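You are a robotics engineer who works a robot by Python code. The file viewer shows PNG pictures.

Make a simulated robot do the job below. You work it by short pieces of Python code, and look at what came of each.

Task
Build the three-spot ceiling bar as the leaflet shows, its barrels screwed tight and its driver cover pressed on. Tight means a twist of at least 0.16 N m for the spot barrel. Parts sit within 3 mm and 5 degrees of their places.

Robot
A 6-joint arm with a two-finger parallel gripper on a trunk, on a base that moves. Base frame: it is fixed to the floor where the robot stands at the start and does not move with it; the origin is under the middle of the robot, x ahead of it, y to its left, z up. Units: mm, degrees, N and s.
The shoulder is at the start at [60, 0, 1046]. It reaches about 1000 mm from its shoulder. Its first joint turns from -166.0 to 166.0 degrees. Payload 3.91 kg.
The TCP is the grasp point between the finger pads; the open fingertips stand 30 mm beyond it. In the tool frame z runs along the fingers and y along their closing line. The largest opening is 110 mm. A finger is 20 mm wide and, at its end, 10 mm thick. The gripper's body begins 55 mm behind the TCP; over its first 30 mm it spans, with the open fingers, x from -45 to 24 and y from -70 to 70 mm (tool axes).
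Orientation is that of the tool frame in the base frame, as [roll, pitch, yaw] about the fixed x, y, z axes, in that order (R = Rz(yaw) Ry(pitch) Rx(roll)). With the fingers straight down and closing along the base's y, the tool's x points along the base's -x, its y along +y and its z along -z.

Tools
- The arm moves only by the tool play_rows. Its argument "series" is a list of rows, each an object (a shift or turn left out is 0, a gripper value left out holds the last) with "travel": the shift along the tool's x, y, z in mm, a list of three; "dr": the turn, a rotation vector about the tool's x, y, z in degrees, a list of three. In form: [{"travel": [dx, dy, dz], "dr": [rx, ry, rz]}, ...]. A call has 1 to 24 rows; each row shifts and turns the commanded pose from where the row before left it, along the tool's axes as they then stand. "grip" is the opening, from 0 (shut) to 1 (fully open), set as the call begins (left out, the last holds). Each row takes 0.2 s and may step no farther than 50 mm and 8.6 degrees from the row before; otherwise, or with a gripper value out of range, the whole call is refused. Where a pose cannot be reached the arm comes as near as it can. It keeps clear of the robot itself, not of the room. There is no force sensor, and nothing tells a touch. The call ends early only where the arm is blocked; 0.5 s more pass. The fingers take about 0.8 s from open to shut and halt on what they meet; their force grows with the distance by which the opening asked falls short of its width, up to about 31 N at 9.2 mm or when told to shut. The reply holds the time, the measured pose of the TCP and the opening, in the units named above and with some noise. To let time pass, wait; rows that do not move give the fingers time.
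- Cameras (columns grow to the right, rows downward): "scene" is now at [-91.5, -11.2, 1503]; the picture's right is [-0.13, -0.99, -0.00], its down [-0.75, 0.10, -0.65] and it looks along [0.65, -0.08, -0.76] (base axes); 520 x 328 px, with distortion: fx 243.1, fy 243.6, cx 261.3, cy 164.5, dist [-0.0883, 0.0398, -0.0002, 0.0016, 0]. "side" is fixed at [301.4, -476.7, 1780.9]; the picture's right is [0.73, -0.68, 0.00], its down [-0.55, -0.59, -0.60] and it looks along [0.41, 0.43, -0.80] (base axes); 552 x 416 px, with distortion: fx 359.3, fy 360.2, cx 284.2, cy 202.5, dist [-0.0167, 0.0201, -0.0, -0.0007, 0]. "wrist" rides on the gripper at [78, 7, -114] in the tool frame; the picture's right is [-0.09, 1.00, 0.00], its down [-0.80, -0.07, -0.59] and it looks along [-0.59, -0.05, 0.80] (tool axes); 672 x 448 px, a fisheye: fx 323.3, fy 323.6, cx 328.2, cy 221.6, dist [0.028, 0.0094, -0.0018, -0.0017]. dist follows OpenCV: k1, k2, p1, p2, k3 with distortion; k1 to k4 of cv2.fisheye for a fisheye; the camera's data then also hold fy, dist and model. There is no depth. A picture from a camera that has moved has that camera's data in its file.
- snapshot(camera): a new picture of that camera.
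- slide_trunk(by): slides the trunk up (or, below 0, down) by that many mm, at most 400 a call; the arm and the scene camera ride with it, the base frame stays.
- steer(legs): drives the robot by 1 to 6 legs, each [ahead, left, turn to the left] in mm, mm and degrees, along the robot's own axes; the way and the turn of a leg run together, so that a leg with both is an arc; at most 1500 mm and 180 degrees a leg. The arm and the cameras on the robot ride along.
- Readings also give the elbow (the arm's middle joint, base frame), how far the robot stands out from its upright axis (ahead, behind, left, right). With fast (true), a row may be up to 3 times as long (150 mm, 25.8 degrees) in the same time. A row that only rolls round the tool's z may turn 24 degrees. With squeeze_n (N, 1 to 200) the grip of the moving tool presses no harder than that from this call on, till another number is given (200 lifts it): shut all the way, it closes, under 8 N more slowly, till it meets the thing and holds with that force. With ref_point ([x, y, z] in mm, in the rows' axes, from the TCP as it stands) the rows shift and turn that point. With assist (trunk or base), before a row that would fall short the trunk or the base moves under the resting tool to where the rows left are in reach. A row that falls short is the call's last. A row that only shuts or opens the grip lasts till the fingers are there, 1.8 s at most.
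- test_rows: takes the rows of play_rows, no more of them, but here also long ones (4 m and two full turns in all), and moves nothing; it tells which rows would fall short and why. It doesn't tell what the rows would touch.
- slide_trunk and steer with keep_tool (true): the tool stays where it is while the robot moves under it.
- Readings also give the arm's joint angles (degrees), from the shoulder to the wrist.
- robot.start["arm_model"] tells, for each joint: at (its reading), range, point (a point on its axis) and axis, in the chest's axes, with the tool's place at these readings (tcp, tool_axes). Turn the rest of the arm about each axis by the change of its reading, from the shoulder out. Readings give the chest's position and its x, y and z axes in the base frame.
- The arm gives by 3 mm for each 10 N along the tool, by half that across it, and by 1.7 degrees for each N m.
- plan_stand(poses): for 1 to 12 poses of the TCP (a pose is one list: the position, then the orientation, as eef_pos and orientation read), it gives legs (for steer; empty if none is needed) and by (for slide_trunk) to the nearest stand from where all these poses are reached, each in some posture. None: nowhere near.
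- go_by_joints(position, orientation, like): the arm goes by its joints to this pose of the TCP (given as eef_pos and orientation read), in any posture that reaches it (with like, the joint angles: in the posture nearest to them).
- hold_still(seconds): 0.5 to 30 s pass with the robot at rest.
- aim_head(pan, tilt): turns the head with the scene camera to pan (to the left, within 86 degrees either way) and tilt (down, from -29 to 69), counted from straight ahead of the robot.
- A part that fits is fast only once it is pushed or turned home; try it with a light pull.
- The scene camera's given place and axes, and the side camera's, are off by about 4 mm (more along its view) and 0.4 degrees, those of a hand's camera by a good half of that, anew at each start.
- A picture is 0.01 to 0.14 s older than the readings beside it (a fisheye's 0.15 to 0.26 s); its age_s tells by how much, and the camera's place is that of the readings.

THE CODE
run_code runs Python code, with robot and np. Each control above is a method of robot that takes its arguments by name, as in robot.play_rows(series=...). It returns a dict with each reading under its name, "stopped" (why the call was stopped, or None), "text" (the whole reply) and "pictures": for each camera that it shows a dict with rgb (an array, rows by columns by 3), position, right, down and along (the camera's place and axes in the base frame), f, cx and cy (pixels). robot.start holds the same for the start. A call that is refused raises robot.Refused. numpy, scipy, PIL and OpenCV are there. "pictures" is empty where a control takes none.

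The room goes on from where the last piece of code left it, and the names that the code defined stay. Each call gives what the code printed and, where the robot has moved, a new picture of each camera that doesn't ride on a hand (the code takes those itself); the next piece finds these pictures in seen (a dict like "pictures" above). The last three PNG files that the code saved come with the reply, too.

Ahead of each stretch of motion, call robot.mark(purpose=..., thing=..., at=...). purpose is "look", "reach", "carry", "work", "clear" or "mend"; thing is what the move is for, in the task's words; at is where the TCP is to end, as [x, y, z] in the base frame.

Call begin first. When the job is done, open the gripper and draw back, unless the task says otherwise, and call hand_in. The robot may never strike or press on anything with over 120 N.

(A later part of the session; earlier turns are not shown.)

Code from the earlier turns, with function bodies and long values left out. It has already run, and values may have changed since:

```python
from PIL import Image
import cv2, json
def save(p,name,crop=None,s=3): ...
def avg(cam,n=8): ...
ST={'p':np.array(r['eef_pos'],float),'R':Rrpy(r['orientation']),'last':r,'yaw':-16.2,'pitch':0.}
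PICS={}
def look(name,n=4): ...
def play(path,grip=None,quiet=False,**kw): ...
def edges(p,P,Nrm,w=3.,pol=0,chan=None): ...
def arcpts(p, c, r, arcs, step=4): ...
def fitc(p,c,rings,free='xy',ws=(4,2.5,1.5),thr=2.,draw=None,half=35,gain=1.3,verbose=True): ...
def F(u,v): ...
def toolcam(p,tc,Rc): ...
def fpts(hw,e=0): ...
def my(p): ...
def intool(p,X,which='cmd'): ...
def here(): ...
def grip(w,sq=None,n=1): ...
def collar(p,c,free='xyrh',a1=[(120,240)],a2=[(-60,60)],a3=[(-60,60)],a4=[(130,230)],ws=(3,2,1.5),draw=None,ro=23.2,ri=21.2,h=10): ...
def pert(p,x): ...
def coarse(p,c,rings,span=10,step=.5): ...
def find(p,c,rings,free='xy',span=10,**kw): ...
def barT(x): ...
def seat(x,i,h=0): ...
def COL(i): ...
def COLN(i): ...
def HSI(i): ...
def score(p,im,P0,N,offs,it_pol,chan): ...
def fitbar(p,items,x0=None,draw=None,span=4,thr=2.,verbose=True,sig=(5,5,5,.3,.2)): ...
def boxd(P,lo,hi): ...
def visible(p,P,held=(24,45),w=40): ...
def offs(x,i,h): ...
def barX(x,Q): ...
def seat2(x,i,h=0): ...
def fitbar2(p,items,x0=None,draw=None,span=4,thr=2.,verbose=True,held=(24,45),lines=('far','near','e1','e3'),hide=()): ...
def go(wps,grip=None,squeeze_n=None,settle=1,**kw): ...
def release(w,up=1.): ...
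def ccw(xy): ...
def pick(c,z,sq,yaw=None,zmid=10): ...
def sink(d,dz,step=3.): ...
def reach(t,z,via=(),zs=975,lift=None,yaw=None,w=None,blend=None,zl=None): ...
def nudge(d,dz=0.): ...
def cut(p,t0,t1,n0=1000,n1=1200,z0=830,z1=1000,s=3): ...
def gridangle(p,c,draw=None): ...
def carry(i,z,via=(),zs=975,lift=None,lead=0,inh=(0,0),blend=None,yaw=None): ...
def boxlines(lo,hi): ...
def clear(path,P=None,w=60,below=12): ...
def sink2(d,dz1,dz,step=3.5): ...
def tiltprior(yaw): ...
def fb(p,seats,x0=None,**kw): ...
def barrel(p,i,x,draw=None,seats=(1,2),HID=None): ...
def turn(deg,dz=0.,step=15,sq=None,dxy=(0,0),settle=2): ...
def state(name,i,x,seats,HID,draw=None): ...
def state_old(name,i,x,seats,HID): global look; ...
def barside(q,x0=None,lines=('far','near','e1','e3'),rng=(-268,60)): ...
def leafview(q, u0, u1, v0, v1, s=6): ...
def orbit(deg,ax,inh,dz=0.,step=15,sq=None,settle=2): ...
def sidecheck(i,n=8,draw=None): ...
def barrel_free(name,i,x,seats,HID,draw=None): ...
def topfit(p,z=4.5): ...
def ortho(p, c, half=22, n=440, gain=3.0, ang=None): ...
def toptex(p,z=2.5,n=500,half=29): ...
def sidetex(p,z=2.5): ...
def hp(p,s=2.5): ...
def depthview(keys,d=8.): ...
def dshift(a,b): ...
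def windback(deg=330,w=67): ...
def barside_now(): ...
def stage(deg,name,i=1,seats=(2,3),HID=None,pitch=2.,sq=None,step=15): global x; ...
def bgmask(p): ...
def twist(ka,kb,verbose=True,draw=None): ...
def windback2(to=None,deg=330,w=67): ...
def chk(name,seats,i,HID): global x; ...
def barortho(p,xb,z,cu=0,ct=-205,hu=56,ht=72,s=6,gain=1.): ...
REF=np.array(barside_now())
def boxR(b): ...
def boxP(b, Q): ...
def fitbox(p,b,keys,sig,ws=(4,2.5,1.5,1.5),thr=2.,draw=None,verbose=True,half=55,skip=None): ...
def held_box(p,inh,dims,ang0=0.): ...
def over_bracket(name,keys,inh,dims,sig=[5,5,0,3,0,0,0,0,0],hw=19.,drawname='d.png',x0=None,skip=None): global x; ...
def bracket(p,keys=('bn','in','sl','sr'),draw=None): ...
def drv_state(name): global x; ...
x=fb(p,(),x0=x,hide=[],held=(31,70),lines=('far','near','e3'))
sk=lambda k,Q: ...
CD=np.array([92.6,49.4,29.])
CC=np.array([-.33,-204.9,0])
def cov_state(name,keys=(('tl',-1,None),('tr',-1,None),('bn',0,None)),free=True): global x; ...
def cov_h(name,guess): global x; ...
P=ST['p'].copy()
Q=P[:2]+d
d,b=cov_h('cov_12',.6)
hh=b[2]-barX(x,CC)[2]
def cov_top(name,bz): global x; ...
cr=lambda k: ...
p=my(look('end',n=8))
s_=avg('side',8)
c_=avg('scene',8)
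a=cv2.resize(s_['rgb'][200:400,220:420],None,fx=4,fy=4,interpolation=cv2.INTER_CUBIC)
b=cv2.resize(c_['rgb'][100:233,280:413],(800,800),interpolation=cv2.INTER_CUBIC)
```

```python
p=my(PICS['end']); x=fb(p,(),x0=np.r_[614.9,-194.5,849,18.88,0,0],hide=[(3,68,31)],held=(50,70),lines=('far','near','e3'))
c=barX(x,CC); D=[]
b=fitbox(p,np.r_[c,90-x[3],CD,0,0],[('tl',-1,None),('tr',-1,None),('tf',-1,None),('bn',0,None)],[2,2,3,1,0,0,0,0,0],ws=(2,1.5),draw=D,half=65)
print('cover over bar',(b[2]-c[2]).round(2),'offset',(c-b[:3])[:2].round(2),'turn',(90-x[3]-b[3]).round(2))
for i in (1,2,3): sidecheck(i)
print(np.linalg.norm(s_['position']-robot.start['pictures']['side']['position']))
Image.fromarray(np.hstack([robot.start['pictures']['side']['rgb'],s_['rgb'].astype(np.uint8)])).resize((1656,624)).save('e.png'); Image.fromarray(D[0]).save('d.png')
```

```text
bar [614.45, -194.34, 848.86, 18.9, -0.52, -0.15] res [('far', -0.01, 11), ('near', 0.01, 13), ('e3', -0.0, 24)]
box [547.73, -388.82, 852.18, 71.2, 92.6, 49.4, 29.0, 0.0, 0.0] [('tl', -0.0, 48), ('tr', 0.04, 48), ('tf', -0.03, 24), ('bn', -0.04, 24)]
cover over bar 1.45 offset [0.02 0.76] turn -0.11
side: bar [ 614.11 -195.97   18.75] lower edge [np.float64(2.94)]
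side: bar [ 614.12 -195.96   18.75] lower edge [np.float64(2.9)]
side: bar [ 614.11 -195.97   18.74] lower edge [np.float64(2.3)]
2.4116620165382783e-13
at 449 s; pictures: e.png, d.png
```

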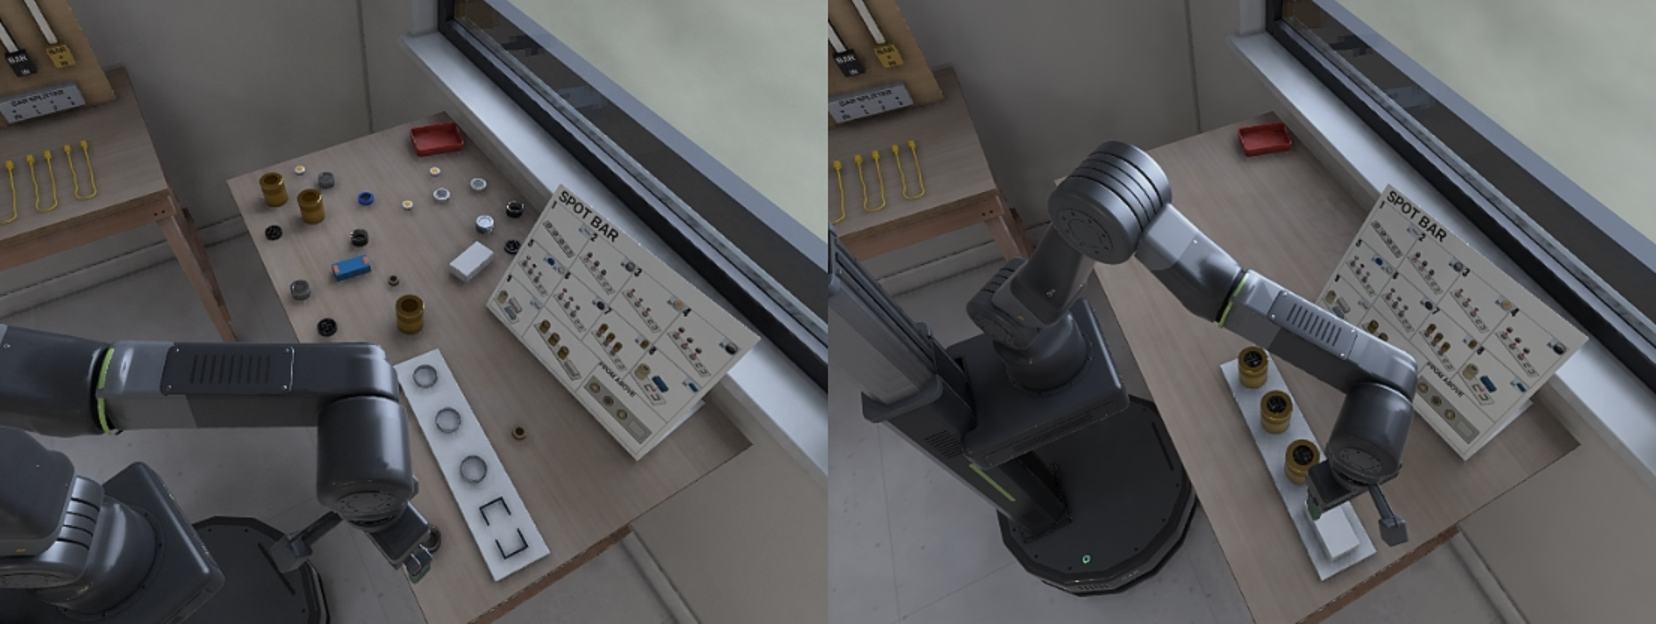

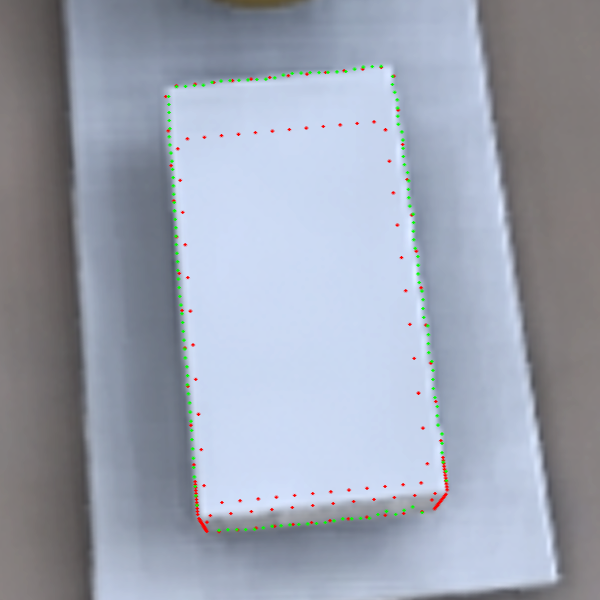

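Request:
hand_in()

```text
Handed in.
```

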